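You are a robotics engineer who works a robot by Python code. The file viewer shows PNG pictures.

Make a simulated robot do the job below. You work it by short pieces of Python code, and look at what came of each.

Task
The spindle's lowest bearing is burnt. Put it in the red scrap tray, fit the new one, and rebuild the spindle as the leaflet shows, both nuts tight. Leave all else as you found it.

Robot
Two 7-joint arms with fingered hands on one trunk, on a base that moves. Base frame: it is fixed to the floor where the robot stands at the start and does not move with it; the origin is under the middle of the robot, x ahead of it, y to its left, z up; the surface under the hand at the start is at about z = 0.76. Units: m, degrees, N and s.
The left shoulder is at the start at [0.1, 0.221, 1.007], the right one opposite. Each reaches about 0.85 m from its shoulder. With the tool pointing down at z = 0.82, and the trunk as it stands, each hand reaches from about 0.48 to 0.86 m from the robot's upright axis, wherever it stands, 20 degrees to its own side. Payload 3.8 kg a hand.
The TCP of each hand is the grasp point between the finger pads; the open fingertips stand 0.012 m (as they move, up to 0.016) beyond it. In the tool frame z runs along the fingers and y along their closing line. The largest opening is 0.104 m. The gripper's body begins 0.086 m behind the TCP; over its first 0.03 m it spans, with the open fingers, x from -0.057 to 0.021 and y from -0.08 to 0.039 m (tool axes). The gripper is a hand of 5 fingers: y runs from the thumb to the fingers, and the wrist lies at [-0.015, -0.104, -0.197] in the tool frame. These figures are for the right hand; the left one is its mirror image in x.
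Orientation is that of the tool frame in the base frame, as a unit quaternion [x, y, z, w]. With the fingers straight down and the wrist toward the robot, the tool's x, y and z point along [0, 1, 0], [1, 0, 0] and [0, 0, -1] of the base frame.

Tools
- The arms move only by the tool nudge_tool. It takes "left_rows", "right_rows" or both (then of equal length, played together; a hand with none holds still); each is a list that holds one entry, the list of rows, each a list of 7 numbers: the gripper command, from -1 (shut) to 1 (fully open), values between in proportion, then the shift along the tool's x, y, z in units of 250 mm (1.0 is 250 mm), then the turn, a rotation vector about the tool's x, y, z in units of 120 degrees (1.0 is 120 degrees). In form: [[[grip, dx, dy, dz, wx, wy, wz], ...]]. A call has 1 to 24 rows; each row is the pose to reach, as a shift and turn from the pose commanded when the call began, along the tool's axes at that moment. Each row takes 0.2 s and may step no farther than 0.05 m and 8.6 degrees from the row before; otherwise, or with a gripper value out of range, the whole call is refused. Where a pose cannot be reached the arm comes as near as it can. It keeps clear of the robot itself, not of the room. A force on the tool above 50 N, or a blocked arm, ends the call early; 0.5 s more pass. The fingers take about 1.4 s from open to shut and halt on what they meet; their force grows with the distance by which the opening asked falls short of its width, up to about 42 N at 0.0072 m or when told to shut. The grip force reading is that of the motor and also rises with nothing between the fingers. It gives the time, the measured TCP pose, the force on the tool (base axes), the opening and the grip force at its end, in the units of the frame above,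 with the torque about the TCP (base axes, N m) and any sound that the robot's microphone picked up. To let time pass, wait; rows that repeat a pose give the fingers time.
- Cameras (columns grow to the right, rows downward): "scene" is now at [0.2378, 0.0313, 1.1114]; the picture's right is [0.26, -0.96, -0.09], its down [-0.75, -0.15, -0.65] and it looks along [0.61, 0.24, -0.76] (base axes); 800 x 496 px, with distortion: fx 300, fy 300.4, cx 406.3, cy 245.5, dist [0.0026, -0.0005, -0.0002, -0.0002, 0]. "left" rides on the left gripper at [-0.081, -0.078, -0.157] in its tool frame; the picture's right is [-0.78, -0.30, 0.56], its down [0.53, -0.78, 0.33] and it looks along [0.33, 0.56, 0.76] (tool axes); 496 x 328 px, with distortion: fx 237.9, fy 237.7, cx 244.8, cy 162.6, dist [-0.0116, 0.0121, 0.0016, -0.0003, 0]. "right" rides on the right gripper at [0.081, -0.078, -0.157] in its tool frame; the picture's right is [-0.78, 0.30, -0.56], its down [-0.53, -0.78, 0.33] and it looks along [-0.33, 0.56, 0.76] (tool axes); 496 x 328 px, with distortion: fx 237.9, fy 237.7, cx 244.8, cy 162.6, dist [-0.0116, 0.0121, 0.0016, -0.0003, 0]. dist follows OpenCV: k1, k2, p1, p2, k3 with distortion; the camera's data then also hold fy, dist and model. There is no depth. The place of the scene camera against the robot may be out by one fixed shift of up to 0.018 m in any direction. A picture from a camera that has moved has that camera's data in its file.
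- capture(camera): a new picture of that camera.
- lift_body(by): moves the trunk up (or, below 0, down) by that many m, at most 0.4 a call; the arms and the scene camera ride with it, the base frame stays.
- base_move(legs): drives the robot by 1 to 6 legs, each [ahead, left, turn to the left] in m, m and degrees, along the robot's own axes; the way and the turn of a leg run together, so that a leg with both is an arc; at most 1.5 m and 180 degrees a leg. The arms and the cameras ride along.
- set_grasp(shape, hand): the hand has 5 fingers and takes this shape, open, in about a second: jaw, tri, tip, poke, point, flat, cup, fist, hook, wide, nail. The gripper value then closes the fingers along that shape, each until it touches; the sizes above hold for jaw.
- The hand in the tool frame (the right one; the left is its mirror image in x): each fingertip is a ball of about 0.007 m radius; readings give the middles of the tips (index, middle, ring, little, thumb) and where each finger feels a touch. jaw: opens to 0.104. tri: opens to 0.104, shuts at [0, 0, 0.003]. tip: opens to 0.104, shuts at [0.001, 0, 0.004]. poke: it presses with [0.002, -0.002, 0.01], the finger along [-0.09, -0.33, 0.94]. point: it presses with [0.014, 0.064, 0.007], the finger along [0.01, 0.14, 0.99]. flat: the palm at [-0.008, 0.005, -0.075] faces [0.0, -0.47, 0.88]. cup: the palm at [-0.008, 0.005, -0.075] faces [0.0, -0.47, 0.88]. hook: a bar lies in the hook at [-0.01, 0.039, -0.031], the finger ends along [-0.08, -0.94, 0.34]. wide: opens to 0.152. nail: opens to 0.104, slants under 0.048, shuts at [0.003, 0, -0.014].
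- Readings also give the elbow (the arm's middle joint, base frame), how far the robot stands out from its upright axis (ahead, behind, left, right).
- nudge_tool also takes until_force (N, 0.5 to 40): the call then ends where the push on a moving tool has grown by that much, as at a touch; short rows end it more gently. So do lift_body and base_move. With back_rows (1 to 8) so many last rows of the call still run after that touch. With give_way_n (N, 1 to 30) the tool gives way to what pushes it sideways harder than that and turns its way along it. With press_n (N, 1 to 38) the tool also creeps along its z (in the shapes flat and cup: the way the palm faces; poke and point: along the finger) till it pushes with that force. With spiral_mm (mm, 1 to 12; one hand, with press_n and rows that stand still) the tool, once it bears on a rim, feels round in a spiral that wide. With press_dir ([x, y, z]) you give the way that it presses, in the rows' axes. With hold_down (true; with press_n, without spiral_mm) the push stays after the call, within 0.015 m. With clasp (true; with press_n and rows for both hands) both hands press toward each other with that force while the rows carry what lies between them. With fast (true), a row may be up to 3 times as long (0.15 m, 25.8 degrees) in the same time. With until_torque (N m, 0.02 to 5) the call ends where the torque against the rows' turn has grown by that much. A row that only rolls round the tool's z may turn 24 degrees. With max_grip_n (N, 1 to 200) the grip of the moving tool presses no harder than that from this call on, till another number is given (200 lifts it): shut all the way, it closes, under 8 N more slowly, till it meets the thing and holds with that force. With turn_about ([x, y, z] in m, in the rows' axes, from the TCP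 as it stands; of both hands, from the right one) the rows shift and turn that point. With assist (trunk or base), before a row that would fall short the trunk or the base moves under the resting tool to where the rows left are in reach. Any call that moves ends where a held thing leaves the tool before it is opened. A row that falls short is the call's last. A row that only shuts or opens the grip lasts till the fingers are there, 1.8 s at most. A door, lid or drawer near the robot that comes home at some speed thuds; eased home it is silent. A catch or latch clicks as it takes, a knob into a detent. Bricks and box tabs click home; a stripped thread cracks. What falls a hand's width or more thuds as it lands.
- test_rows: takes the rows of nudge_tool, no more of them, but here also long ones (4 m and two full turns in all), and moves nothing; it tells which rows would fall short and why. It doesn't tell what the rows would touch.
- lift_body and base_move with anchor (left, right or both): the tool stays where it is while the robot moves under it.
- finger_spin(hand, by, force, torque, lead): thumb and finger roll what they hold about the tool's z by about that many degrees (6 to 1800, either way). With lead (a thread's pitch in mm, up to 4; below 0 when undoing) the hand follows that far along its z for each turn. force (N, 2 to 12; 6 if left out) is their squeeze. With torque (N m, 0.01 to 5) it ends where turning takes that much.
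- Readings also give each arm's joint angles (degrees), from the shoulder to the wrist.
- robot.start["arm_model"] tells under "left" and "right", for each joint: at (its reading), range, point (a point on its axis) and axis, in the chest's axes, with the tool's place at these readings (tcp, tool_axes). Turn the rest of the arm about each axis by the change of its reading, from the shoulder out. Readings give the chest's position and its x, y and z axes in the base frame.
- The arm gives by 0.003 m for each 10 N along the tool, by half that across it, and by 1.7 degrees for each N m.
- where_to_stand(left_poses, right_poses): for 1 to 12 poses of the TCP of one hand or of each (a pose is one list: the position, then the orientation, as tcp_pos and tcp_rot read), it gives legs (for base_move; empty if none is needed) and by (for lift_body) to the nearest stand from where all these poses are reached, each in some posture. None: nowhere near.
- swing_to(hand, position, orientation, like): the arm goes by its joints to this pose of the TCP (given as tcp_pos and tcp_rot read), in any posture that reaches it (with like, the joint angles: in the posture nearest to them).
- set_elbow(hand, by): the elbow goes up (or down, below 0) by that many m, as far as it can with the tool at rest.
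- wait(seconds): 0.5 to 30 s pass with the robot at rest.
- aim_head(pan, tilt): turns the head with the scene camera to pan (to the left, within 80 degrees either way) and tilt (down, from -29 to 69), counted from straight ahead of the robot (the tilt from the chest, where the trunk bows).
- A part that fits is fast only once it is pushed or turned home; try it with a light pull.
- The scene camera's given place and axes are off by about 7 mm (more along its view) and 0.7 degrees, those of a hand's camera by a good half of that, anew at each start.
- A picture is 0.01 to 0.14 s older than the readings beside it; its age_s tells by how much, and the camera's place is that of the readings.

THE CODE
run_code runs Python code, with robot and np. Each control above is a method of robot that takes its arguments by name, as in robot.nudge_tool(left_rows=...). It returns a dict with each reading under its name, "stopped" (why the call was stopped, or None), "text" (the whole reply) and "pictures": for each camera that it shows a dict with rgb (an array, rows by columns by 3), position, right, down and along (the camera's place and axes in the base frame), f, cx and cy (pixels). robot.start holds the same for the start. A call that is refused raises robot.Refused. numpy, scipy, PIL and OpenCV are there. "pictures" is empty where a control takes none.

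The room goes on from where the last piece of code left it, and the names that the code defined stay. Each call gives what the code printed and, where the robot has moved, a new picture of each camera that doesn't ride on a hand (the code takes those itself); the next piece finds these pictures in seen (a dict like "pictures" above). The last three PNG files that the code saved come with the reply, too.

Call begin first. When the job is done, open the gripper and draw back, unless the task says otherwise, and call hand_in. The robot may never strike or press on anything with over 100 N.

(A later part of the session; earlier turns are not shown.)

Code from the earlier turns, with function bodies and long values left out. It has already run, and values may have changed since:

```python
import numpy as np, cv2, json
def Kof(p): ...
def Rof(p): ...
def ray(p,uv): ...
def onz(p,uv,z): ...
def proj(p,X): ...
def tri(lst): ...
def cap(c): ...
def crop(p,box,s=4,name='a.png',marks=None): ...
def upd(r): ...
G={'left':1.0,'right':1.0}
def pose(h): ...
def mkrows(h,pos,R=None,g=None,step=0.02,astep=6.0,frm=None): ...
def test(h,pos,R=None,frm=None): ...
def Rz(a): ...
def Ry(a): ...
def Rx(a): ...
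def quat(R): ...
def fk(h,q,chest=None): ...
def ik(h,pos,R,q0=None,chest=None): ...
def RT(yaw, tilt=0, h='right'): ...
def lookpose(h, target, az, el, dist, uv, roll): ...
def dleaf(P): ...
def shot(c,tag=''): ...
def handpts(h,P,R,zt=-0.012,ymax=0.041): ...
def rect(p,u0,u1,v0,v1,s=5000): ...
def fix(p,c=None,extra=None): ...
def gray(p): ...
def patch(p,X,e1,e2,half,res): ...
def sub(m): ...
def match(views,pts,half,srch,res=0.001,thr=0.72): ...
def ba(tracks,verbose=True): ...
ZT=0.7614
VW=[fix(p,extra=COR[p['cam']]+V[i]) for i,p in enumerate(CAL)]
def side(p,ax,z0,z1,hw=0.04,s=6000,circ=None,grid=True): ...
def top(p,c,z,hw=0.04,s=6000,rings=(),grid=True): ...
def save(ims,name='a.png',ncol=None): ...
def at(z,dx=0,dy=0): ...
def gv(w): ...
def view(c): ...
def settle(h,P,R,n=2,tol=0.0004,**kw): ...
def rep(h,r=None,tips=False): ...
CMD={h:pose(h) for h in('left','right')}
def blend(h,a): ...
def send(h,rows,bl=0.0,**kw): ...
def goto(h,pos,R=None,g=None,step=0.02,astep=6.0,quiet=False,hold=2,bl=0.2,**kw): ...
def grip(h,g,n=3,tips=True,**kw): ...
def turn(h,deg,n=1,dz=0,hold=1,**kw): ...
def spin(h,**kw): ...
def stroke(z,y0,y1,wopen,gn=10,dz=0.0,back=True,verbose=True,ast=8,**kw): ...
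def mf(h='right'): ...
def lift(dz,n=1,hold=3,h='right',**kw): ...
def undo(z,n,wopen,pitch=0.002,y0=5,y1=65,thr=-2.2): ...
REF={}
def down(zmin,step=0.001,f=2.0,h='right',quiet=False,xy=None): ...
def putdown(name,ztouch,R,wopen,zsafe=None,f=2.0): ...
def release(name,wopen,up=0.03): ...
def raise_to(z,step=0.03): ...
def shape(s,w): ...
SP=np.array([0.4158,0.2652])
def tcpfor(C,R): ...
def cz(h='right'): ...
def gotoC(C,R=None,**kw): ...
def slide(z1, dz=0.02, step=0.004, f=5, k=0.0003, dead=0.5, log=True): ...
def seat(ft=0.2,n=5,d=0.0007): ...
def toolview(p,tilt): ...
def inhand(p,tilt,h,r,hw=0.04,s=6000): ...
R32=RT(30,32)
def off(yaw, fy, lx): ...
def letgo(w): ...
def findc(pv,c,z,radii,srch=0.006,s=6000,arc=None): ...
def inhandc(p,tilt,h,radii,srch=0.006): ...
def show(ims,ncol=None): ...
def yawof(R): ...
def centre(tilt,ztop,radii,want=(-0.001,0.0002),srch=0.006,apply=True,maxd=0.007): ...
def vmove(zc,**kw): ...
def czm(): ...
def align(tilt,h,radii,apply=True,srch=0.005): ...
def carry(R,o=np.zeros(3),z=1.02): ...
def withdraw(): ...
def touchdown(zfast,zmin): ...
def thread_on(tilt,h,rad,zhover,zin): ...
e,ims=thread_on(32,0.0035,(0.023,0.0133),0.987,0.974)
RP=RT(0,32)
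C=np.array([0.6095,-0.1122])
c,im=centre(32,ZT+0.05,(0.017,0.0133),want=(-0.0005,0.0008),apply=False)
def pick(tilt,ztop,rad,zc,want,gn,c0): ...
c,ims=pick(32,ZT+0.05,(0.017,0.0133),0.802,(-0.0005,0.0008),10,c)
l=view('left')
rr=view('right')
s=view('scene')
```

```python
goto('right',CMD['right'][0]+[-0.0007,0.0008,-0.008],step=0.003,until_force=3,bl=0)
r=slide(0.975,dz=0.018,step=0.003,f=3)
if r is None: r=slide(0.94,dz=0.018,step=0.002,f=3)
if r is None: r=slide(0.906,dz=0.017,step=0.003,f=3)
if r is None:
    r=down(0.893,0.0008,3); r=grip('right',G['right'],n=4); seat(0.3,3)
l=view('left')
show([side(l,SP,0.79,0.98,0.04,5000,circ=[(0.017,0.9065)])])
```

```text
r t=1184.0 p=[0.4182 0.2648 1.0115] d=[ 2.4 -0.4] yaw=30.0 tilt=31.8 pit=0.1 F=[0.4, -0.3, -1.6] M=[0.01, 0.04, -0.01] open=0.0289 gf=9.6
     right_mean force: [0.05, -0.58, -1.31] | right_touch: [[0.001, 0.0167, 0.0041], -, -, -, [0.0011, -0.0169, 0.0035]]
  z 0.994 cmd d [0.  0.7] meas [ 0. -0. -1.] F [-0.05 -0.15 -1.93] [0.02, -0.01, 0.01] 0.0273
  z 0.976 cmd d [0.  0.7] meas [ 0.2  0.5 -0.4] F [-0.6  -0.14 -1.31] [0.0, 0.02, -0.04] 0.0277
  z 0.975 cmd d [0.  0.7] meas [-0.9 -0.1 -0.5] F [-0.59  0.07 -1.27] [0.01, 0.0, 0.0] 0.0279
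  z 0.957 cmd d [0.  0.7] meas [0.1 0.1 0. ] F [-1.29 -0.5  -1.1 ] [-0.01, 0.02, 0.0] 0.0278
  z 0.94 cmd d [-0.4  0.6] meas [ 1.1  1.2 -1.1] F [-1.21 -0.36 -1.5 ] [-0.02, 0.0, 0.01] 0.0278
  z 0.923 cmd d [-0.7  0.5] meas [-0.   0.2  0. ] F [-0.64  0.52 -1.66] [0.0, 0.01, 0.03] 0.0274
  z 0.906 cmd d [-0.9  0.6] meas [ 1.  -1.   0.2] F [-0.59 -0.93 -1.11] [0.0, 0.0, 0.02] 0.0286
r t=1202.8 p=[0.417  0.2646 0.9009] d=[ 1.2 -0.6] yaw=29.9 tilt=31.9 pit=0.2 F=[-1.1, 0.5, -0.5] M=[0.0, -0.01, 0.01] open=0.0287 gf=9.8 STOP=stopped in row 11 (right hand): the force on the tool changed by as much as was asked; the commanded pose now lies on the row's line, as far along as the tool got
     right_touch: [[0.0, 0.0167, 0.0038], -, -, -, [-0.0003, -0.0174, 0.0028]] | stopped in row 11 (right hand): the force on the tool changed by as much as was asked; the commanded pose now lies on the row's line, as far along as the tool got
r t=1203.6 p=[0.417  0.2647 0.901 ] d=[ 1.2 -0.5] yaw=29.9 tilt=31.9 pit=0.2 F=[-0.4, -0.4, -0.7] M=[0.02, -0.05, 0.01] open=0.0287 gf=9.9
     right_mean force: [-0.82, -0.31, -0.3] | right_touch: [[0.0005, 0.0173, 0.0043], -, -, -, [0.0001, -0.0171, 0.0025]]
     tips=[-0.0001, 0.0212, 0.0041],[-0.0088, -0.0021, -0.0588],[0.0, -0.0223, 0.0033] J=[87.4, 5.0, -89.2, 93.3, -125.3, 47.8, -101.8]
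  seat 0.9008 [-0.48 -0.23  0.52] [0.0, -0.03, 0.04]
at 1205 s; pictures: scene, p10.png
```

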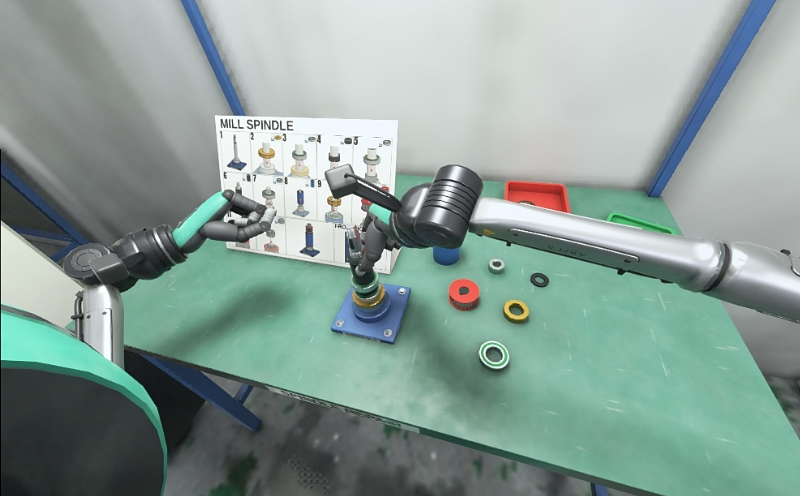

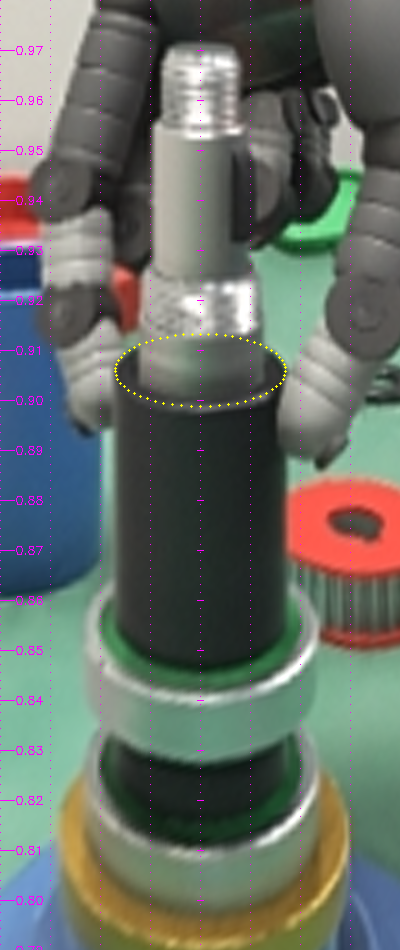

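```python
letgo(0.05); withdraw()
RP=RT(10,0); C=np.array([0.4093,0.0356])
gotoC([*C,1.0],RP,step=0.025,quiet=True)
shape('tri',0.062)
cr,imr=inhandc(REF['b3'],0,0.004,(0.023,0.0133)); print('ref',cr*1000)
gotoC([*C,0.83],RP,step=0.02,quiet=True)
gotoC([*C,0.79],RP,step=0.006)
c,im=centre(0,ZT+0.012,(0.023,0.0133),apply=False)
show([imr,im])
```

```text
r t=1206.5 p=[0.4155 0.263  0.9001] d=[-0.3 -2.2] yaw=29.9 tilt=32.0 pit=0.1 F=[0.2, 0.5, -0.2] M=[0.0, -0.02, -0.02] open=0.0489 gf=0.0
     right_mean force: [-0.1, -0.12, 0.28]
ref [-0.75  3.6 ]
r t=1219.9 p=[0.4102 0.0354 0.7927] d=[  -5.6 -229.8] yaw=9.8 tilt=0.2 pit=-0.1 F=[-0.1, -0.4, -0.4] M=[-0.02, 0.01, -0.01] open=0.0628 gf=0.0
     right_mean force: [-0.24, 0.25, 0.35]
  part at [-1.5   4.05] h -0.0161
at 1220 s; pictures: scene, p11.png
```

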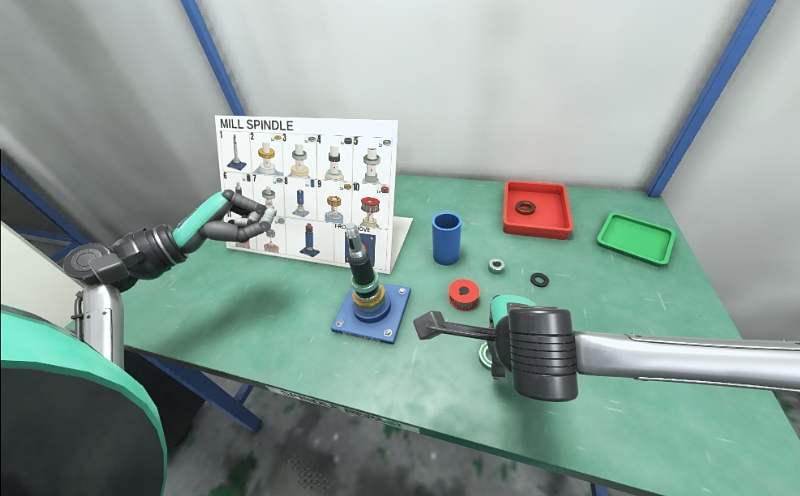

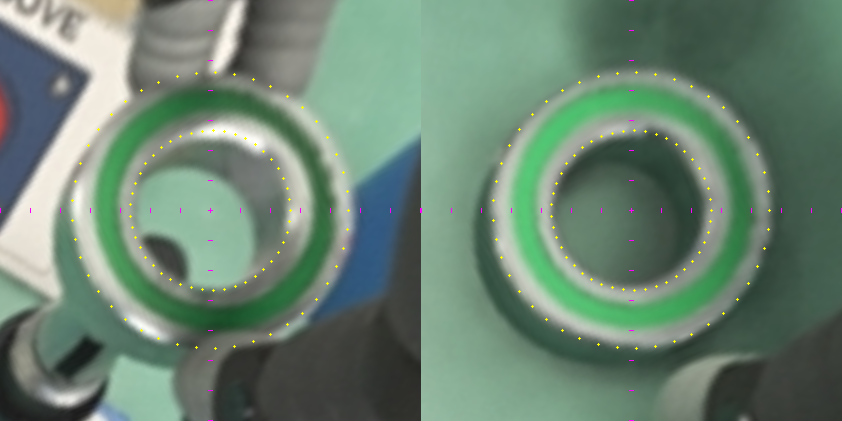

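```python
want=np.array([-0.001,0.0008])
goto('right',CMD['right'][0]+0.8*off(10,*(c-want))+[0,0,-0.014],step=0.003,until_force=3,bl=0)
c,im=centre(0,ZT+0.012,(0.023,0.0133),apply=False); e=c-want
if np.linalg.norm(e)>0.0008: goto('right',CMD['right'][0]+0.7*off(10,*e),bl=0,quiet=True)
touchdown(0.773,0.768)
lift(0.001 if mf()[2]>0.3 else 0.0005)
grip('right',-1,max_grip_n=12,n=4)
r=lift(0.03,n=6); rep('right',r)
rr=view('right'); c,im2=inhandc(rr,0,0.004,(0.023,0.0133)); print(c*1000)
R0d=RT(40,0)
carry(R0d,off(40,*c))
vmove(0.985,step=0.008)
e,ims=align(0,0.004,(0.023,0.0133),apply=False)
l=view('left')
show([im2]+ims+[side(l,SP,0.94,1.01,0.04,6000)])
```

```text
r t=1221.5 p=[0.4102 0.0374 0.7775] d=[  -5.6 -227.8] yaw=9.8 tilt=0.2 pit=-0.1 F=[0.1, -0.2, 0.7] M=[0.01, 0.0, -0.01] open=0.0628 gf=0.0
     right_mean force: [0.03, 0.34, -0.39]
  part at [-2.25  1.35] h -0.0015
r t=1225.4 p=[0.4084 0.0385 0.773 ] d=[  -7.4 -226.7] yaw=9.8 tilt=0.1 pit=0.2 F=[0.5, -1.5, 3.2] M=[-0.01, -0.08, -0.03] open=0.0624 gf=0.0 STOP=stopped in row 9 (right hand): the force on the tool changed by as much as was asked; the commanded pose now lies on the row's line, as far along as the tool got
     right_touch: [-, [-0.012, 0.0367, 0.0119], -, -, -] | stopped in row 9 (right hand): the force on the tool changed by as much as was asked; the commanded pose now lies on the row's line, as far along as the tool got
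  touch z 0.7727 [ 0.33 -0.49  1.92] [None, [-0.0115, 0.0384, 0.0124], None, None, None]
r t=1228.6 p=[0.4062 0.0386 0.7717] d=[  -9.6 -226.6] yaw=10.0 tilt=0.1 pit=-0.1 F=[-0.5, -0.6, 0.6] M=[-0.01, 0.04, 0.01] open=0.0412 gf=12.1
     right_mean force: [0.51, 0.08, 0.73] | right_touch: [[0.0072, 0.021, 0.0044], [-0.0071, 0.0214, 0.0038], -, -, [-0.0005, -0.025, 0.0041]]
     tips=[0.0094, 0.0261, 0.0037],[-0.0076, 0.0265, 0.0044],[-0.0003, -0.0293, 0.0028] J=[91.2, 22.1, -110.8, 118.0, -147.0, 76.6, -79.3]
r t=1230.6 p=[0.4091 0.0389 0.8037] d=[  -6.7 -226.3] yaw=10.0 tilt=0.1 pit=-0.1 F=[-0.3, -0.4, -1.3] M=[-0.01, -0.01, -0.03] open=0.0382 gf=12.6
     right_mean force: [-0.19, -0.18, -0.93] | right_touch: [[0.0072, 0.0204, 0.0038], [-0.008, 0.0223, 0.0037], -, -, [-0.0006, -0.0237, 0.0028]]
[-0.75 -1.05]
r t=1235.6 p=[0.4144 0.2685 1.0211] d=[-1.4  3.3] yaw=40.2 tilt=0.0 pit=-0.3 F=[-0.2, -0.5, -0.7] M=[-0.03, 0.02, -0.03] open=0.0381 gf=11.6
     right_mean force: [-0.29, 0.52, -1.16] | right_touch: [[0.0077, 0.021, 0.0038], [-0.0076, 0.0222, 0.0038], -, -, [-0.0018, -0.024, 0.0025]]
r t=1237.2 p=[0.4156 0.2672 0.9873] d=[-0.2  2. ] yaw=40.1 tilt=0.1 pit=-0.2 F=[-0.6, -0.3, -1.1] M=[0.02, 0.02, 0.0] open=0.0382 gf=12.4
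     right_mean force: [-0.2, -0.01, -0.88] | right_touch: [[0.0076, 0.021, 0.0042], [-0.0067, 0.0224, 0.0035], -, -, [-0.0001, -0.0237, 0.0031]]
  part [-0.75 -0.6 ] shaft [-0.45 -0.9 ] err [ 0.3 -0.3]
at 1237 s; pictures: scene, p12.png
```

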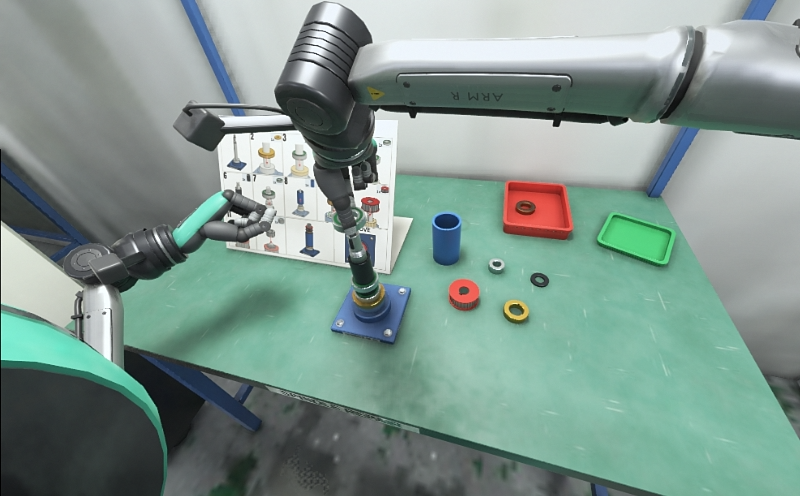

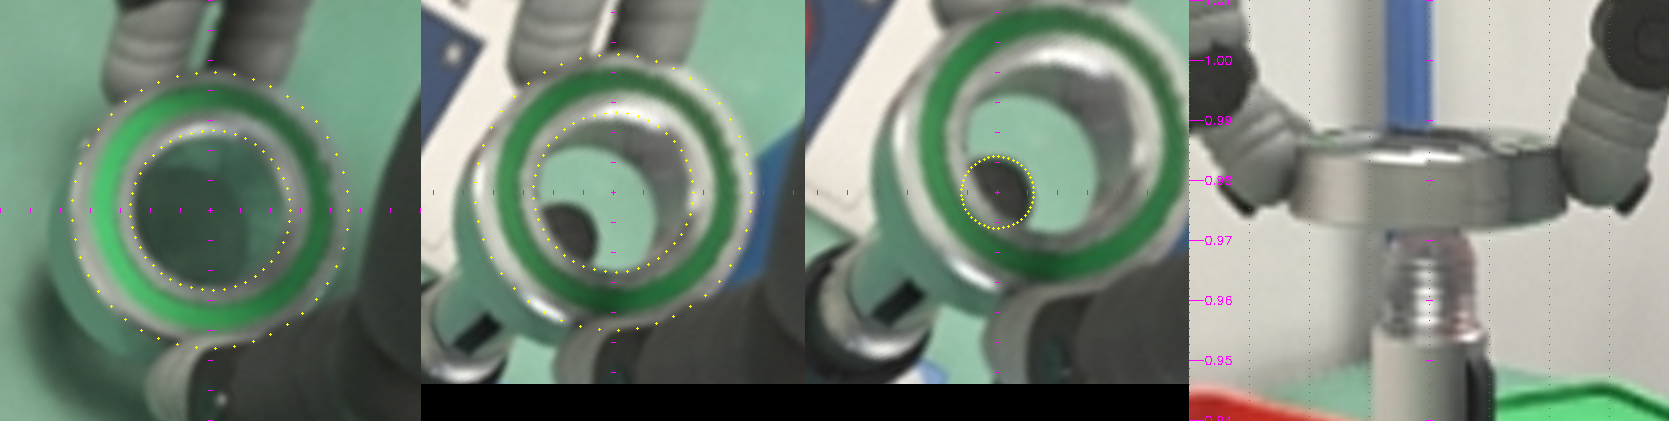

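```python
r=slide(0.96,dz=0.03,step=0.003,f=3)
if r is None: r=slide(0.938,dz=0.022,step=0.003,f=3)
if r is None: r=slide(0.923,dz=0.008,step=0.002,f=3)
if r is None:
    r=down(0.912,0.0008,3); r=grip('right',G['right'],n=4); seat(0.3,3)
l=view('left')
show([side(l,SP,0.79,0.98,0.04,5000,circ=[(0.0235,0.9185)])])
```

```text
z 0.96 cmd d [-0.3  1.7] meas [-1.7  1.1 -0.6] F [ 0.12  0.14 -1.69] [-0.02, 0.01, 0.03] 0.0386
  z 0.938 cmd d [-0.3  1.7] meas [-0.6  0.4 -1.6] F [-0.04  0.   -0.78] [0.02, -0.04, 0.0] 0.0386
  z 0.93 cmd d [-0.3  1.7] meas [-2.7 -0.1 -0.9] F [-0.15  0.11 -0.87] [0.0, -0.01, 0.01] 0.0386
  z 0.923 cmd d [-0.3  1.7] meas [-1.2 -0.5 -2.4] F [-0.21  0.22 -1.22] [-0.03, 0.0, 0.01] 0.0376
r t=1247.4 p=[0.4138 0.2676 0.9178] d=[-2.   2.4] yaw=40.1 tilt=0.1 pit=-0.2 F=[0.0, 0.1, 0.8] M=[0.02, 0.0, 0.03] open=0.0378 gf=12.1 STOP=stopped in row 7 (right hand): the force on the tool changed by as much as was asked; the commanded pose now lies on the row's line, as far along as the tool got
     right_touch: [[0.0082, 0.0218, 0.0044], [-0.0078, 0.0219, 0.0041], -, -, [-0.0012, -0.0243, 0.0035]] | stopped in row 7 (right hand): the force on the tool changed by as much as was asked; the commanded pose now lies on the row's line, as far along as the tool got
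r t=1248.3 p=[0.4138 0.2676 0.9178] d=[-2.   2.4] yaw=40.1 tilt=0.1 pit=-0.2 F=[-0.6, -0.2, 1.9] M=[-0.01, -0.04, -0.02] open=0.0378 gf=12.3
     right_mean force: [-0.18, -0.23, 1.51] | right_touch: [[0.008, 0.0211, 0.004], [-0.0086, 0.0218, 0.0045], -, -, [-0.0008, -0.024, 0.0033]]
     tips=[0.0093, 0.026, 0.0036],[-0.0087, 0.026, 0.0042],[-0.0001, -0.0287, 0.0031] J=[100.6, -10.2, -92.5, 84.2, -120.4, 67.1, -118.6]
at 1248 s; pictures: scene, p13.png
```

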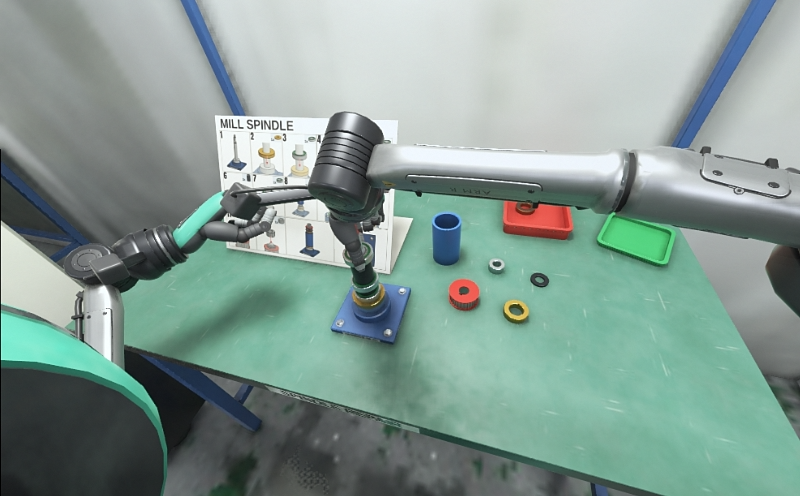

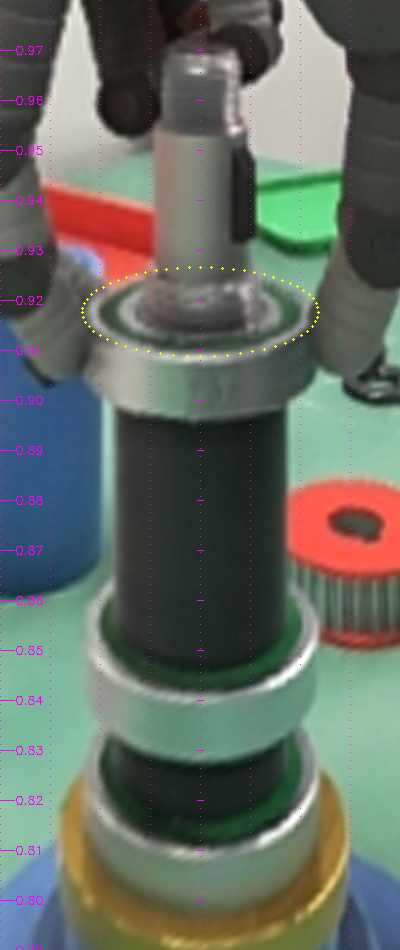

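```python
letgo(0.064)
gotoC(at(0.95),step=0.006,until_force=4,quiet=True)
gotoC(at(1.02),step=0.015,quiet=True)
RP=RT(20,0); C=np.array([0.6003,0.185])
goto('right',[0.54,0.19,1.02],RP,step=0.025,quiet=True,hold=0,bl=0,g=gv(0.075))
gotoC([*C,0.92],RP,step=0.02,quiet=True)
gotoC([*C,0.88],RP,step=0.008)
cr,imr=inhandc(REF['housing'],0,0.0095,(0.0283,0.0248)); print('ref',cr*1000)
c,im=centre(0,ZT+0.1,(0.0283,0.0248),apply=False)
show([imr,im])
```

```text
r t=1250.3 p=[0.4139 0.2677 0.9173] d=[-1.9  2.5] yaw=40.1 tilt=0.1 pit=-0.2 F=[-1.0, -0.4, 0.1] M=[-0.03, -0.02, -0.01] open=0.065 gf=0.1
     right_mean force: [-0.1, 0.06, 0.37]
r t=1259.1 p=[0.6004 0.1848 0.8831] d=[184.6 -80.4] yaw=20.5 tilt=-0.1 pit=-0.2 F=[-0.4, -0.6, 0.1] M=[0.02, 0.02, 0.01] open=0.0771 gf=0.0
     right_mean force: [-0.11, 0.3, -0.36]
ref [-0.9   3.45]
  part at [-2.4   1.05] h -0.0184
at 1259 s; pictures: scene, p14.png
```

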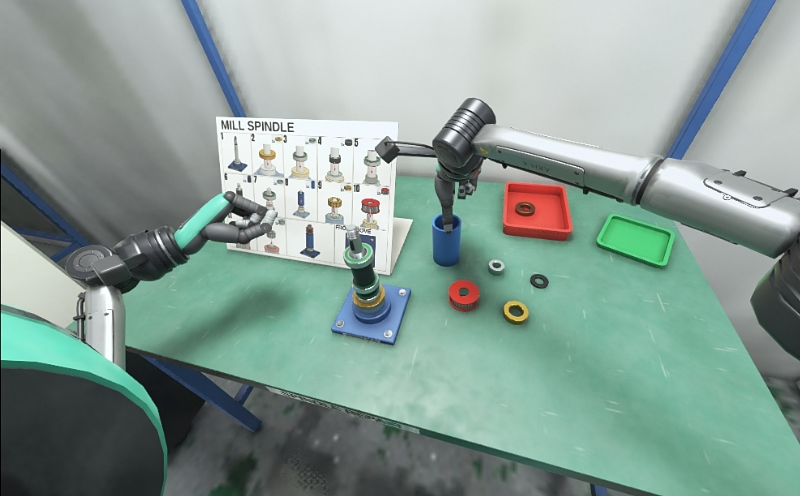

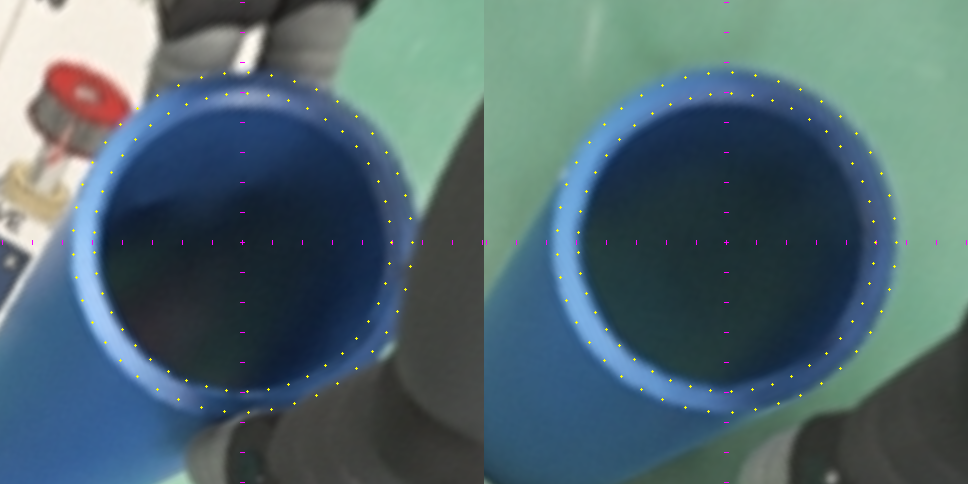

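```python
c,ims=pick(0,ZT+0.1,(0.029,0.0238),0.852,(-0.001,0.001),18,c)
raise_to(0.96,0.015)
goto('right',[0.51,0.185,1.09],RT(25,0),step=0.015,quiet=True)
gotoC(at(1.087)-off(40,*c),R0d,step=0.012)
vmove(1.05,step=0.006,until_force=3,quiet=True)
vmove(1.015,step=0.004,until_force=3)
l=view('left'); rr=view('right'); s=view('scene')
show([ims[1],side(l,SP,0.88,1.04,0.04,5000),side(s,SP,0.88,1.04,0.04,5000),side(rr,SP,0.80,1.04,0.04,3300)])
```

```text
r t=1261.1 p=[0.5988 0.1851 0.8541] d=[183.  -80.1] yaw=20.5 tilt=-0.1 pit=-0.2 F=[0.5, 0.2, -0.7] M=[-0.01, 0.0, 0.01] open=0.0771 gf=0.0
     right_mean force: [0.23, 0.66, -0.19]
  part at [-1.35  0.75] h 0.0101
r t=1263.2 p=[0.5993 0.1847 0.8545] d=[183.5 -80.5] yaw=20.5 tilt=-0.1 pit=-0.2 F=[0.4, -1.0, -0.4] M=[0.0, 0.01, -0.04] open=0.0473 gf=18.1
     right_mean force: [0.37, -0.27, 0.03] | right_touch: [[0.0082, 0.0259, 0.0037], [-0.0067, 0.0264, 0.0039], -, -, [0.0012, -0.0292, 0.0036]]
     tips=[0.0083, 0.0312, 0.0037],[-0.0094, 0.031, 0.0038],[0.0, -0.0337, 0.0029] J=[93.1, -9.3, -95.0, 54.3, -121.8, 58.2, -126.3]
r t=1265.1 p=[0.5993 0.1858 0.8863] d=[183.5 -79.4] yaw=20.2 tilt=0.2 pit=-0.1 F=[0.4, -0.7, -5.3] M=[-0.02, -0.01, -0.03] open=0.046 gf=18.2
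     right_mean force: [-0.28, -0.48, -5.3] | right_touch: [[0.009, 0.0259, 0.0044], [-0.0075, 0.0256, 0.0037], -, -, [0.0018, -0.0286, 0.0032]]
in hand [-1.8  1.8]
r t=1272.0 p=[0.4188 0.2664 1.0913] d=[3.  1.2] yaw=39.9 tilt=-0.1 pit=0.2 F=[1.4, -0.1, -5.8] M=[0.02, 0.0, 0.04] open=0.0462 gf=17.8
     right_mean force: [-0.07, -0.12, -5.57] | right_touch: [[0.0076, 0.0258, 0.0045], [-0.0071, 0.0268, 0.0039], -, -, [0.0001, -0.0298, 0.0031]]
r t=1276.4 p=[0.4181 0.2651 1.0182] d=[ 2.3 -0.1] yaw=39.9 tilt=-0.1 pit=0.2 F=[0.2, -0.7, -6.1] M=[0.01, -0.02, 0.01] open=0.0462 gf=18.1
     right_mean force: [0.33, -0.57, -5.18] | right_touch: [[0.0078, 0.026, 0.0037], [-0.0067, 0.0266, 0.0038], -, -, [0.0013, -0.0301, 0.0035]]
at 1276 s; pictures: scene, p15.png
```

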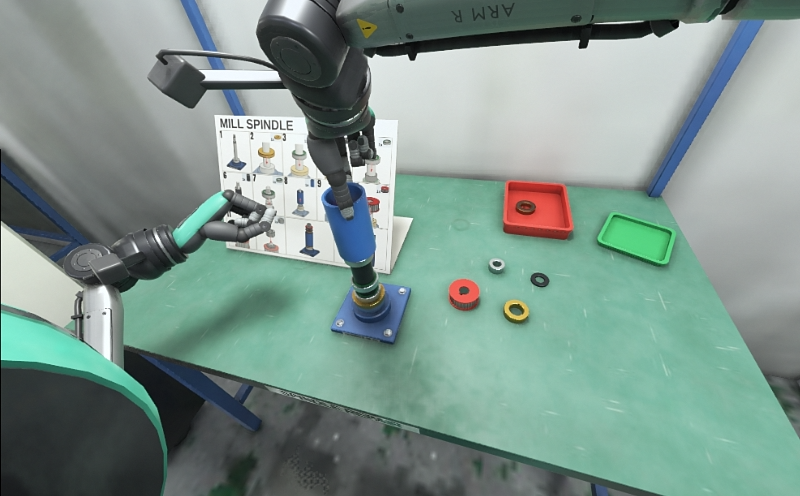

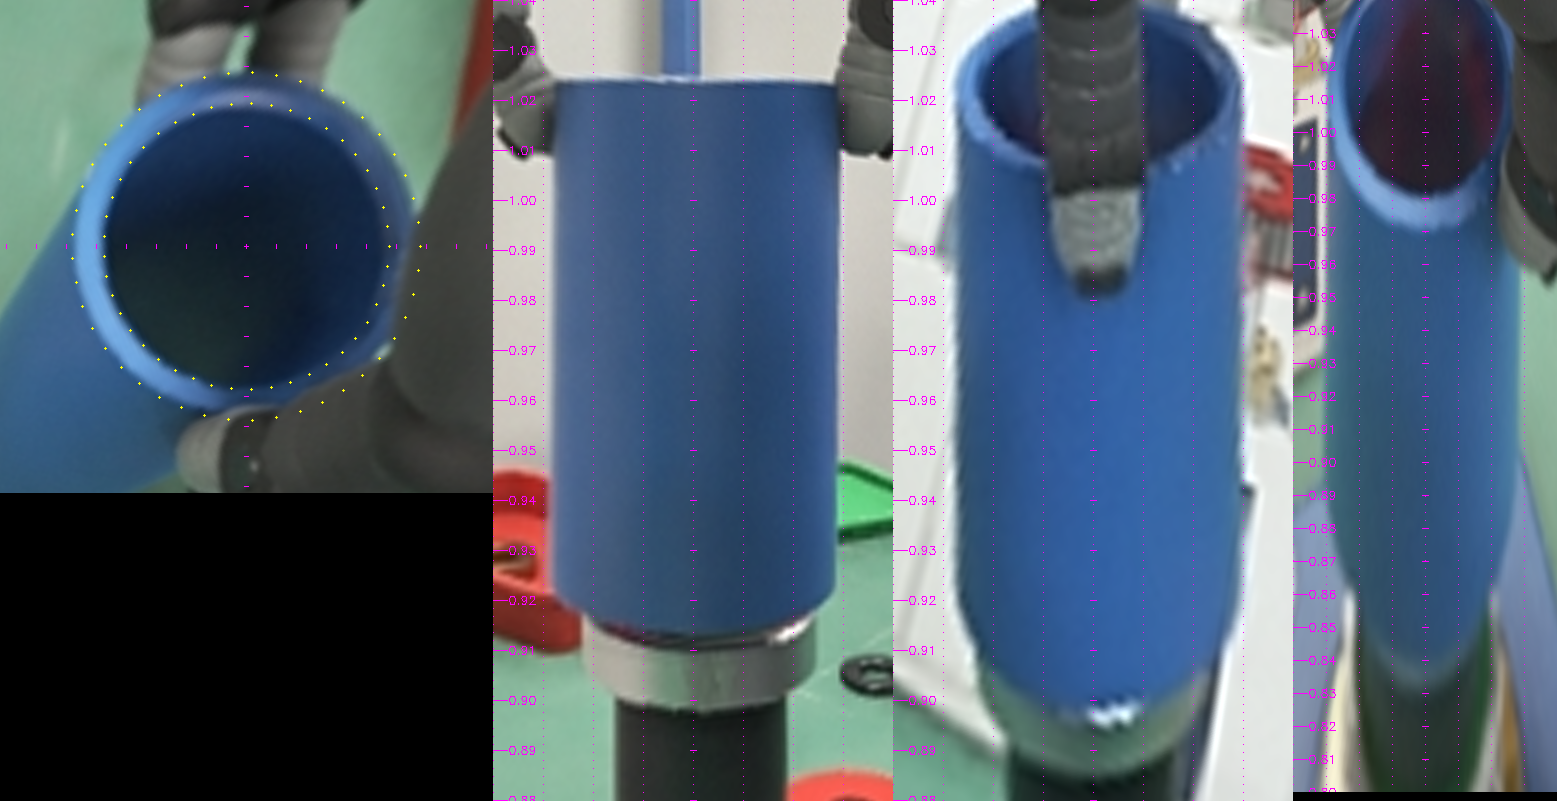

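```python
goto('right',CMD['right'][0]+[-0.0015,0.0003,-0.002],step=0.001,until_force=3,bl=0)
l0=view('left'); s0=view('scene')
r=slide(1.0,dz=0.008,step=0.001,f=3.5)
l=view('left'); s=view('scene')
show([side(l0,SP,0.88,0.96,0.04,5000),side(s0,SP,0.87,0.95,0.04,5000),side(l,SP,0.88,0.96,0.04,5000),side(s,SP,0.87,0.95,0.04,5000)])
```

```text
r t=1277.7 p=[0.4164 0.2655 1.0171] d=[0.6 0.3] yaw=39.9 tilt=-0.1 pit=0.2 F=[0.1, 0.0, -4.7] M=[-0.02, -0.03, -0.01] open=0.046 gf=18.1
     right_mean force: [-0.03, -0.07, -4.6] | right_touch: [[0.008, 0.0253, 0.0033], [-0.0068, 0.0253, 0.0034], -, -, [0.0011, -0.0293, 0.0024]]
  z 1.0084 cmd d [1.3 0.7] meas [-1.1 -0.7 -0.6] F [ 0.11  0.15 -5.33] [0.01, -0.02, 0.03] 0.046
  z 1.0004 cmd d [1.3 0.7] meas [ 0.5 -1.1  0.5] F [-0.59 -0.43 -5.12] [0.02, 0.02, -0.03] 0.0459
at 1284 s; pictures: scene, p16.png
```

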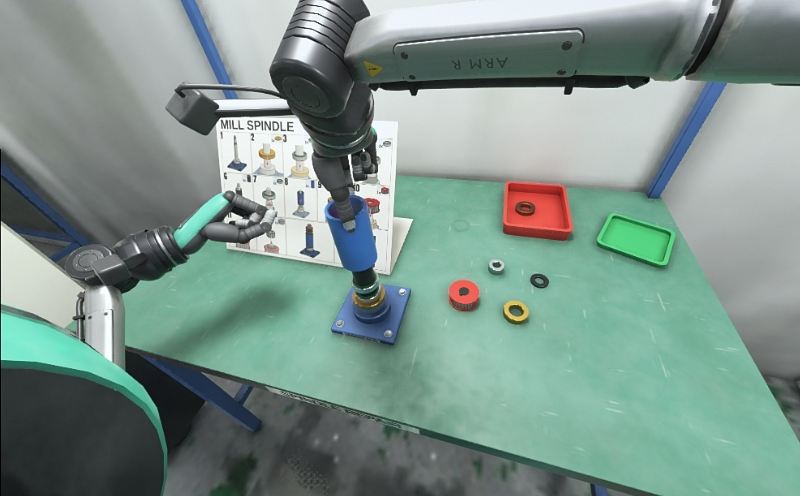

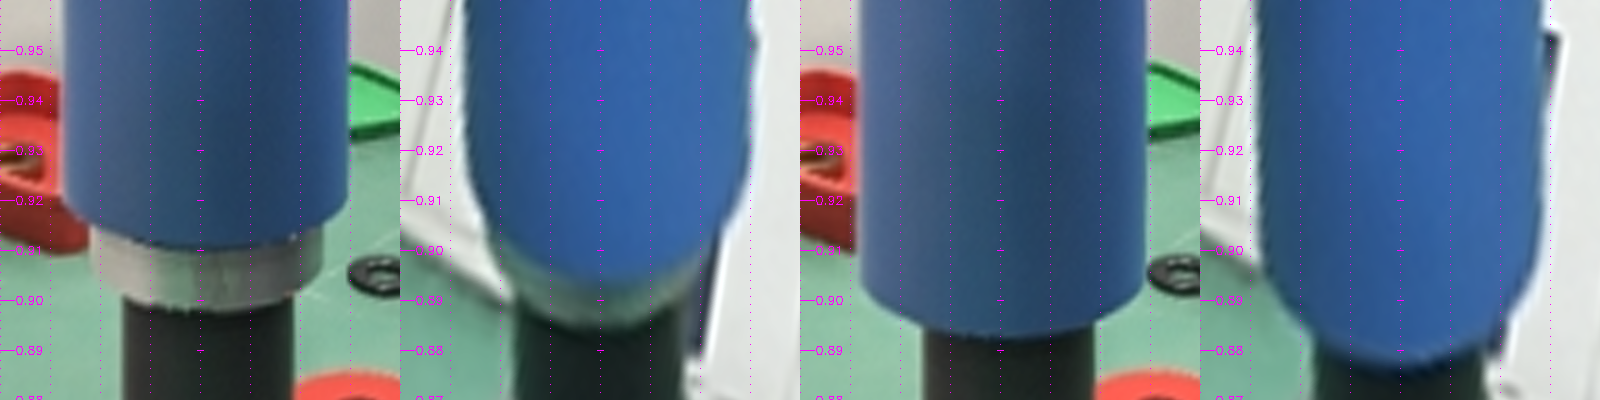

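```python
r=slide(0.956,dz=0.022,step=0.003,f=3.5)
if r is None: r=slide(0.945,dz=0.011,step=0.001,f=3.5)
if r is None: r=slide(0.928,dz=0.017,step=0.003,f=3.5)
if r is None: r=slide(0.916,dz=0.012,step=0.001,f=3.5)
if r is None:
    r=down(0.906,0.0008,4); r=grip('right',G['right'],n=4); seat(-0.8,4)
l=view('left'); rr=view('right')
show([side(l,SP,0.78,1.0,0.05,4000,circ=[(0.0285,0.9165),(0.0285,0.8165)]),side(VW[10],SP,0.78,1.0,0.05,4000),crop(rr,(150,130,320,290),4,None)])
```

```text
z 0.9784 cmd d [1.1 0.5] meas [-0.5 -0.9 -0.1] F [-0.14 -0.05 -4.97] [-0.02, 0.04, -0.01] 0.0454
  z 0.9564 cmd d [1.1 0.5] meas [-0.1 -0.  -0.6] F [ 0.04  0.11 -4.96] [0.0, 0.0, 0.0] 0.046
  z 0.9454 cmd d [1.1 0.5] meas [-0.9  0.6  1.5] F [ 0.   -0.17 -4.91] [0.01, 0.02, 0.0] 0.0459
  z 0.9284 cmd d [1.1 0.5] meas [-1.4 -0.  -0.3] F [-0.05  0.18 -5.14] [-0.03, -0.03, 0.02] 0.0454
  z 0.9164 cmd d [1.1 0.5] meas [-0.9 -0.2  0.2] F [-0.36  0.08 -5.17] [-0.01, -0.01, -0.02] 0.0458
r t=1299.8 p=[0.4151 0.2662 0.9126] d=[-0.7  1. ] yaw=39.9 tilt=-0.2 pit=-0.1 F=[0.5, -0.1, -3.6] M=[0.01, -0.01, 0.01] open=0.0456 gf=17.6 STOP=stopped in row 10 (right hand): the force on the tool changed by as much as was asked; the commanded pose now lies on the row's line, as far along as the tool got
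     right_touch: [[0.0073, 0.0257, 0.0038], [-0.0077, 0.0265, 0.004], -, -, [0.0012, -0.0303, 0.0031]] | stopped in row 10 (right hand): the force on the tool changed by as much as was asked; the commanded pose now lies on the row's line, as far along as the tool got
r t=1300.6 p=[0.4151 0.2663 0.9126] d=[-0.7  1.1] yaw=39.9 tilt=-0.2 pit=-0.1 F=[0.0, 0.3, -3.4] M=[-0.01, 0.01, 0.04] open=0.0456 gf=17.9
     right_mean force: [-0.06, 0.1, -3.95] | right_touch: [[0.0088, 0.0252, 0.0035], [-0.0071, 0.026, 0.004], -, -, [0.0022, -0.0297, 0.0031]]
     tips=[0.0086, 0.0297, 0.0046],[-0.0089, 0.0299, 0.0036],[0.0014, -0.0336, 0.0026] J=[99.9, -9.8, -92.7, 84.6, -121.5, 67.3, -118.3]
  seat 0.9126 [-0.16 -0.43 -2.23] [-0.01, 0.04, -0.03]
  seat 0.9123 [-0.92  1.13  0.1 ] [0.03, -0.03, 0.01]
at 1303 s; pictures: scene, p17.png
```

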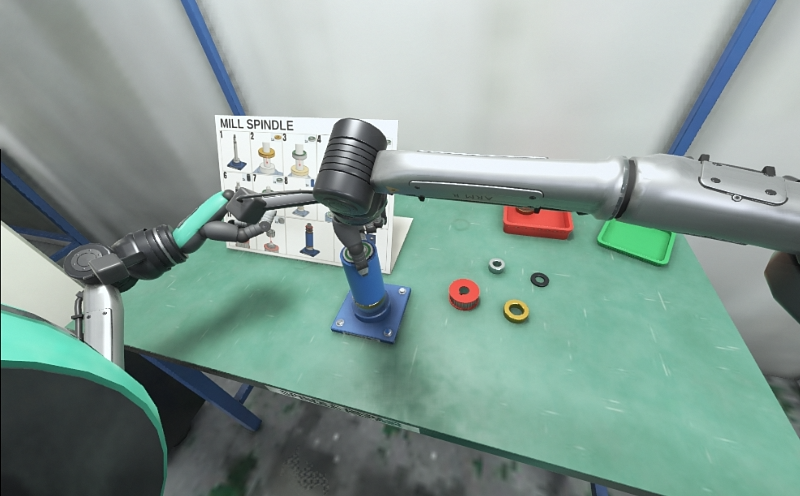

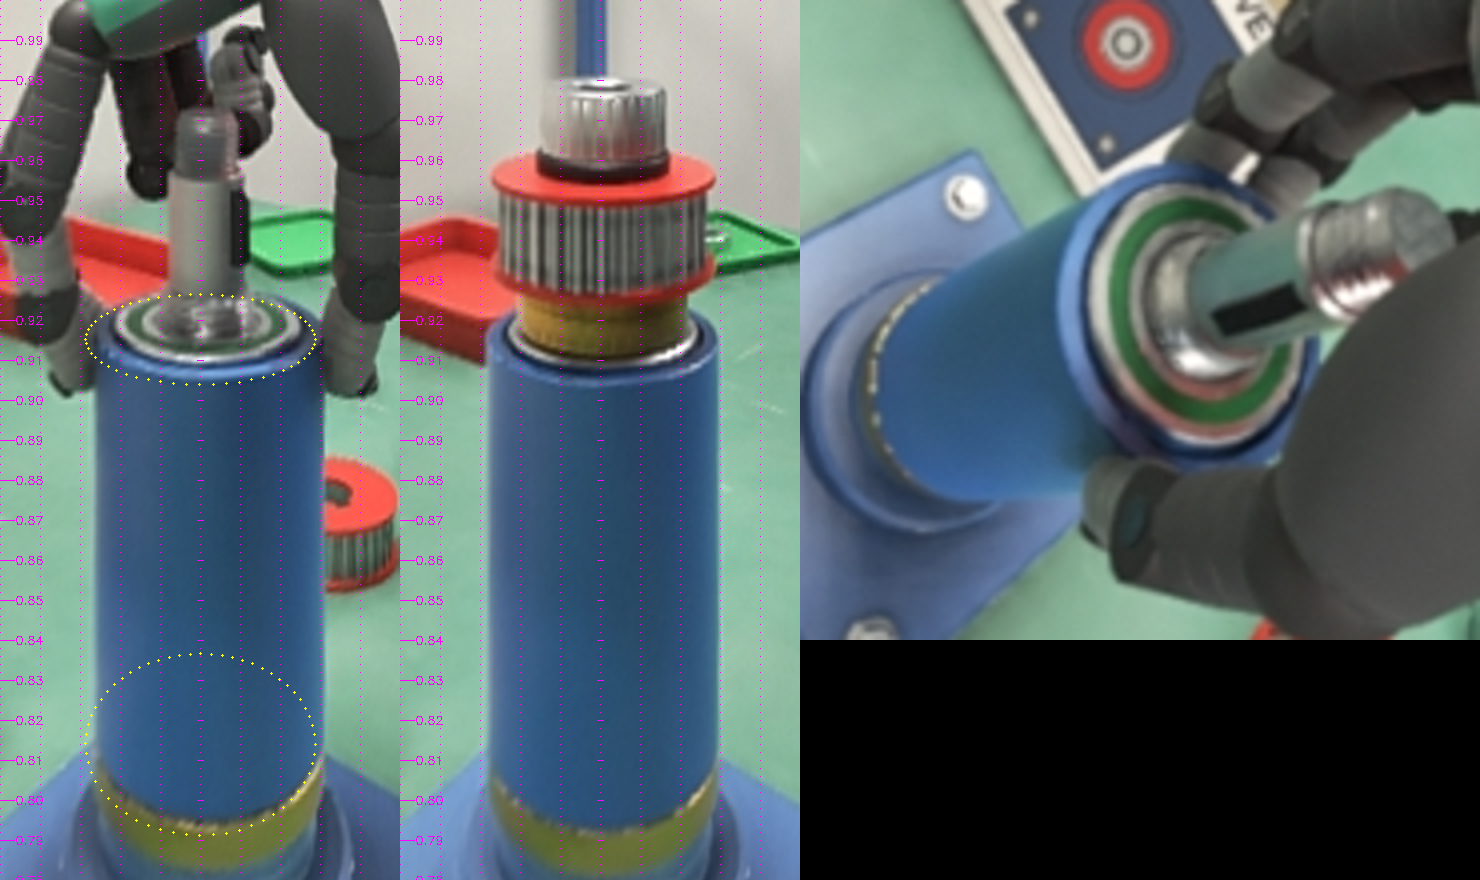

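```python
letgo(0.074)
gotoC(at(0.95),step=0.006,until_force=4,quiet=True)
gotoC(at(1.02),step=0.015,quiet=True)
RP=RT(10,0); C=np.array([0.5045,0.0205])
gotoC([*C,1.0],RP,step=0.025,quiet=True,g=gv(0.057))
gotoC([*C,0.83],RP,step=0.02,quiet=True)
gotoC([*C,0.795],RP,step=0.008)
cr,imr=inhandc(REF['bnut'],0,0.005,(0.0205,0.0125)); print('ref',cr*1000)
c,im=centre(0,ZT+0.015,(0.0205,0.0125),apply=False)
show([imr,im])
```

```text
r t=1305.2 p=[0.4153 0.2663 0.9125] d=[-0.5  1.1] yaw=39.9 tilt=-0.2 pit=-0.1 F=[0.8, -0.9, 0.1] M=[-0.02, -0.01, 0.02] open=0.0752 gf=0.0
     right_mean force: [-0.08, 0.01, -0.78]
r t=1315.7 p=[0.5046 0.0203 0.7982] d=[  88.8 -244.9] yaw=10.0 tilt=0.1 pit=-0.1 F=[0.1, -0.4, -0.7] M=[-0.01, 0.01, 0.0] open=0.0568 gf=0.0
     right_mean force: [0.28, 0.16, 0.03]
ref [-1.5   2.55]
  part at [-1.8  1.8] h -0.0184
at 1316 s; pictures: scene, p18.png
```

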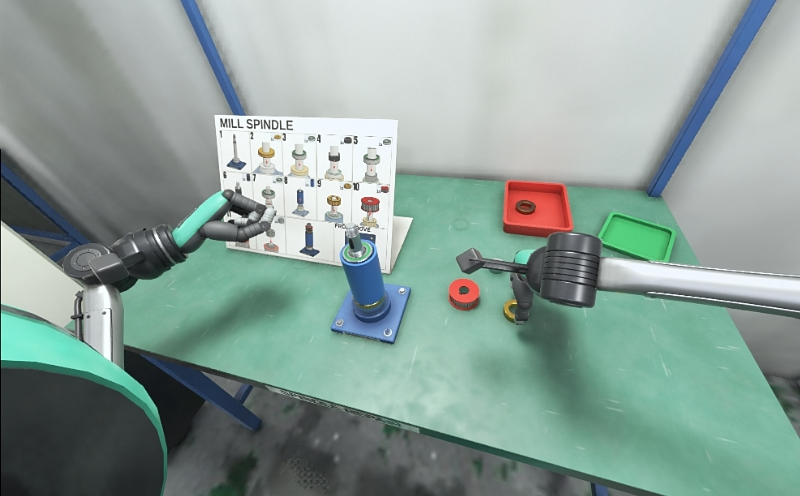

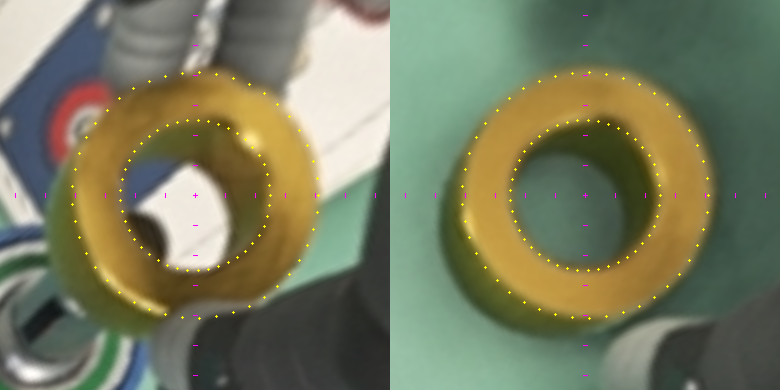

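```python
c,ims=pick(0,ZT+0.015,(0.021,0.0125),0.7712,(-0.0005,0.0005),12,c)
R66=RT(66,0)
raise_to(1.02,0.025)
gotoC(at(1.02)-off(66,*c),R66,step=0.02)
vmove(0.986,step=0.008)
e,ims2=align(0,0.0052,(0.021,0.0125),apply=False)
l=view('left'); s=view('scene')
show([ims[1]]+ims2+[side(l,SP,0.94,1.01,0.04,6000)])
```

```text
r t=1317.5 p=[0.5051 0.0206 0.7735] d=[  89.3 -244.6] yaw=10.0 tilt=0.1 pit=0.1 F=[-0.3, 0.0, 0.1] M=[0.02, -0.03, 0.0] open=0.0568 gf=0.0
     right_mean force: [0.07, 0.04, 0.13]
  part at [-2.25  0.9 ] h 0.0058
r t=1320.5 p=[0.5031 0.0225 0.7742] d=[  87.3 -242.7] yaw=10.0 tilt=0.1 pit=0.1 F=[0.6, 0.3, -0.6] M=[-0.01, 0.01, 0.02] open=0.035 gf=10.5
     right_mean force: [0.12, 0.18, 0.09] | right_touch: [[0.0066, 0.018, 0.0034], [-0.0076, 0.0179, 0.0042], -, -, [0.0003, -0.0207, 0.003]]
     tips=[0.0078, 0.0225, 0.0048],[-0.0092, 0.0241, 0.0032],[-0.0007, -0.0261, 0.0029] J=[94.2, 23.3, -109.8, 103.3, -140.2, 63.7, -91.0]
r t=1322.5 p=[0.5021 0.0214 0.8042] d=[  86.3 -243.8] yaw=10.0 tilt=0.1 pit=0.1 F=[0.8, 0.2, -0.8] M=[0.02, 0.01, 0.0] open=0.0342 gf=12.1
     right_mean force: [0.3, 0.38, -0.6] | right_touch: [[0.0057, 0.0181, 0.0038], [-0.0091, 0.0192, 0.0035], -, -, [-0.0005, -0.0211, 0.003]]
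in hand [-1.65 -1.05]
r t=1328.4 p=[0.4168 0.2685 1.0257] d=[1.  3.3] yaw=66.1 tilt=0.3 pit=0.2 F=[-0.4, 0.0, -1.4] M=[0.01, 0.05, -0.03] open=0.034 gf=11.7
     right_mean force: [-0.11, 0.14, -0.74] | right_touch: [[0.0063, 0.0178, 0.0038], [-0.0083, 0.019, 0.0046], -, -, [-0.0004, -0.0205, 0.0029]]
r t=1330.1 p=[0.4164 0.2672 0.9905] d=[0.6 2. ] yaw=66.1 tilt=0.3 pit=0.2 F=[-0.2, -0.8, -0.8] M=[0.02, 0.04, 0.01] open=0.0324 gf=12.2
     right_mean force: [0.23, -0.03, -1.08] | right_touch: [[0.0066, 0.0179, 0.0034], [-0.0095, 0.0187, 0.0034], -, -, [-0.0002, -0.0213, 0.0029]]
  part [-2.1  -0.75] shaft [-2.1  0.9] err [0.   1.65]
at 1330 s; pictures: scene, p19.png
```

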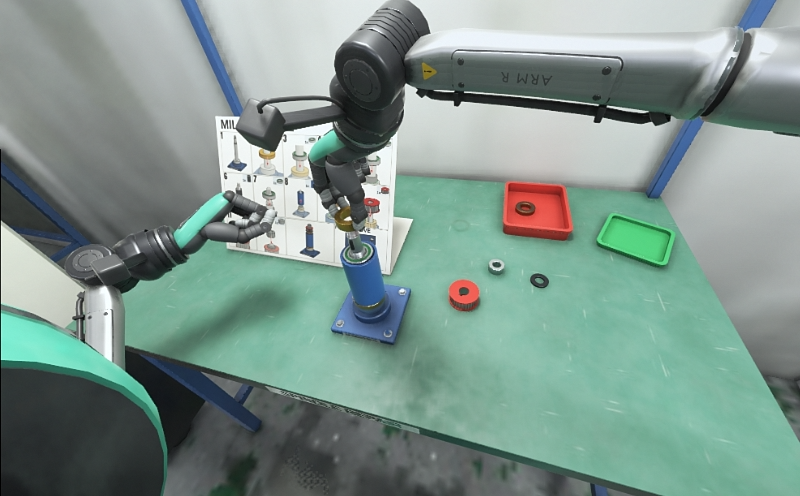

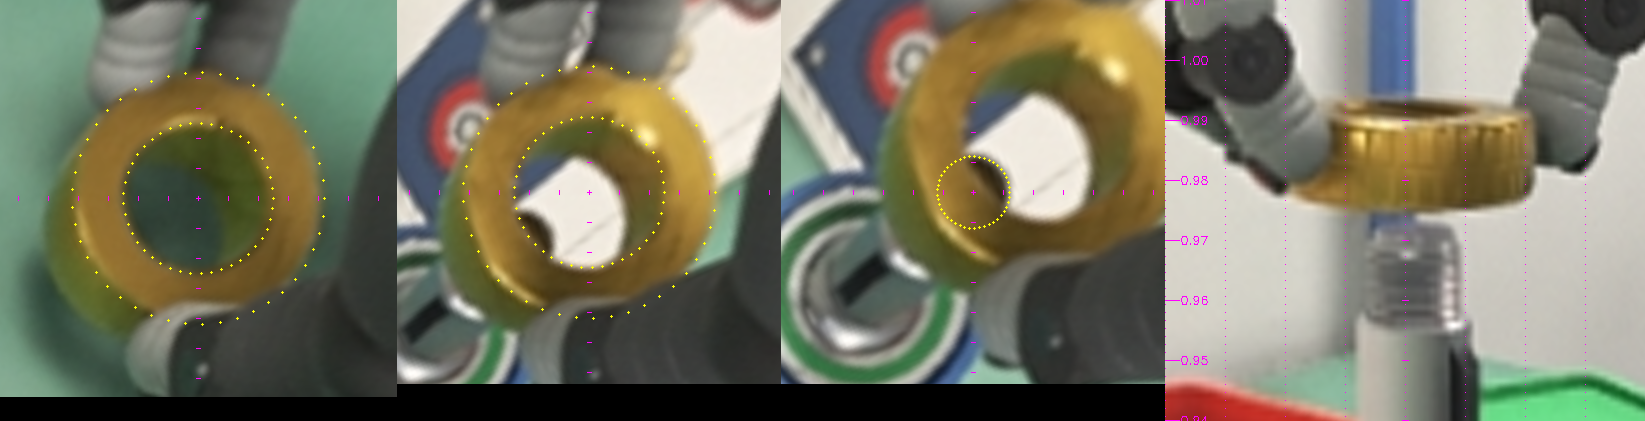

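```python
P=CMD['right'][0]+0.4*off(66,*e); P[2]+=0.971-cz()[2]
goto('right',P,step=0.003,until_force=3,bl=0)
e,ims2=align(0,0.0052,(0.021,0.0125),apply=False)
l=view('left'); s=view('scene')
show(ims2+[side(l,SP,0.93,1.0,0.04,6000),side(s,SP,0.93,1.0,0.04,6000)])
```

```text
r t=1332.2 p=[0.4151 0.2666 0.9747] d=[-0.7  1.4] yaw=66.0 tilt=0.3 pit=0.2 F=[0.6, 0.2, -0.2] M=[0.0, 0.02, 0.04] open=0.0324 gf=12.1
     right_mean force: [0.12, -0.2, -0.79] | right_touch: [[0.0059, 0.018, 0.0047], [-0.0093, 0.0189, 0.0029], -, -, [-0.0001, -0.0202, 0.0023]]
  part [-2.1  -0.75] shaft [-1.35  1.2 ] err [0.75 1.95]
at 1332 s; pictures: scene, p20.png
```

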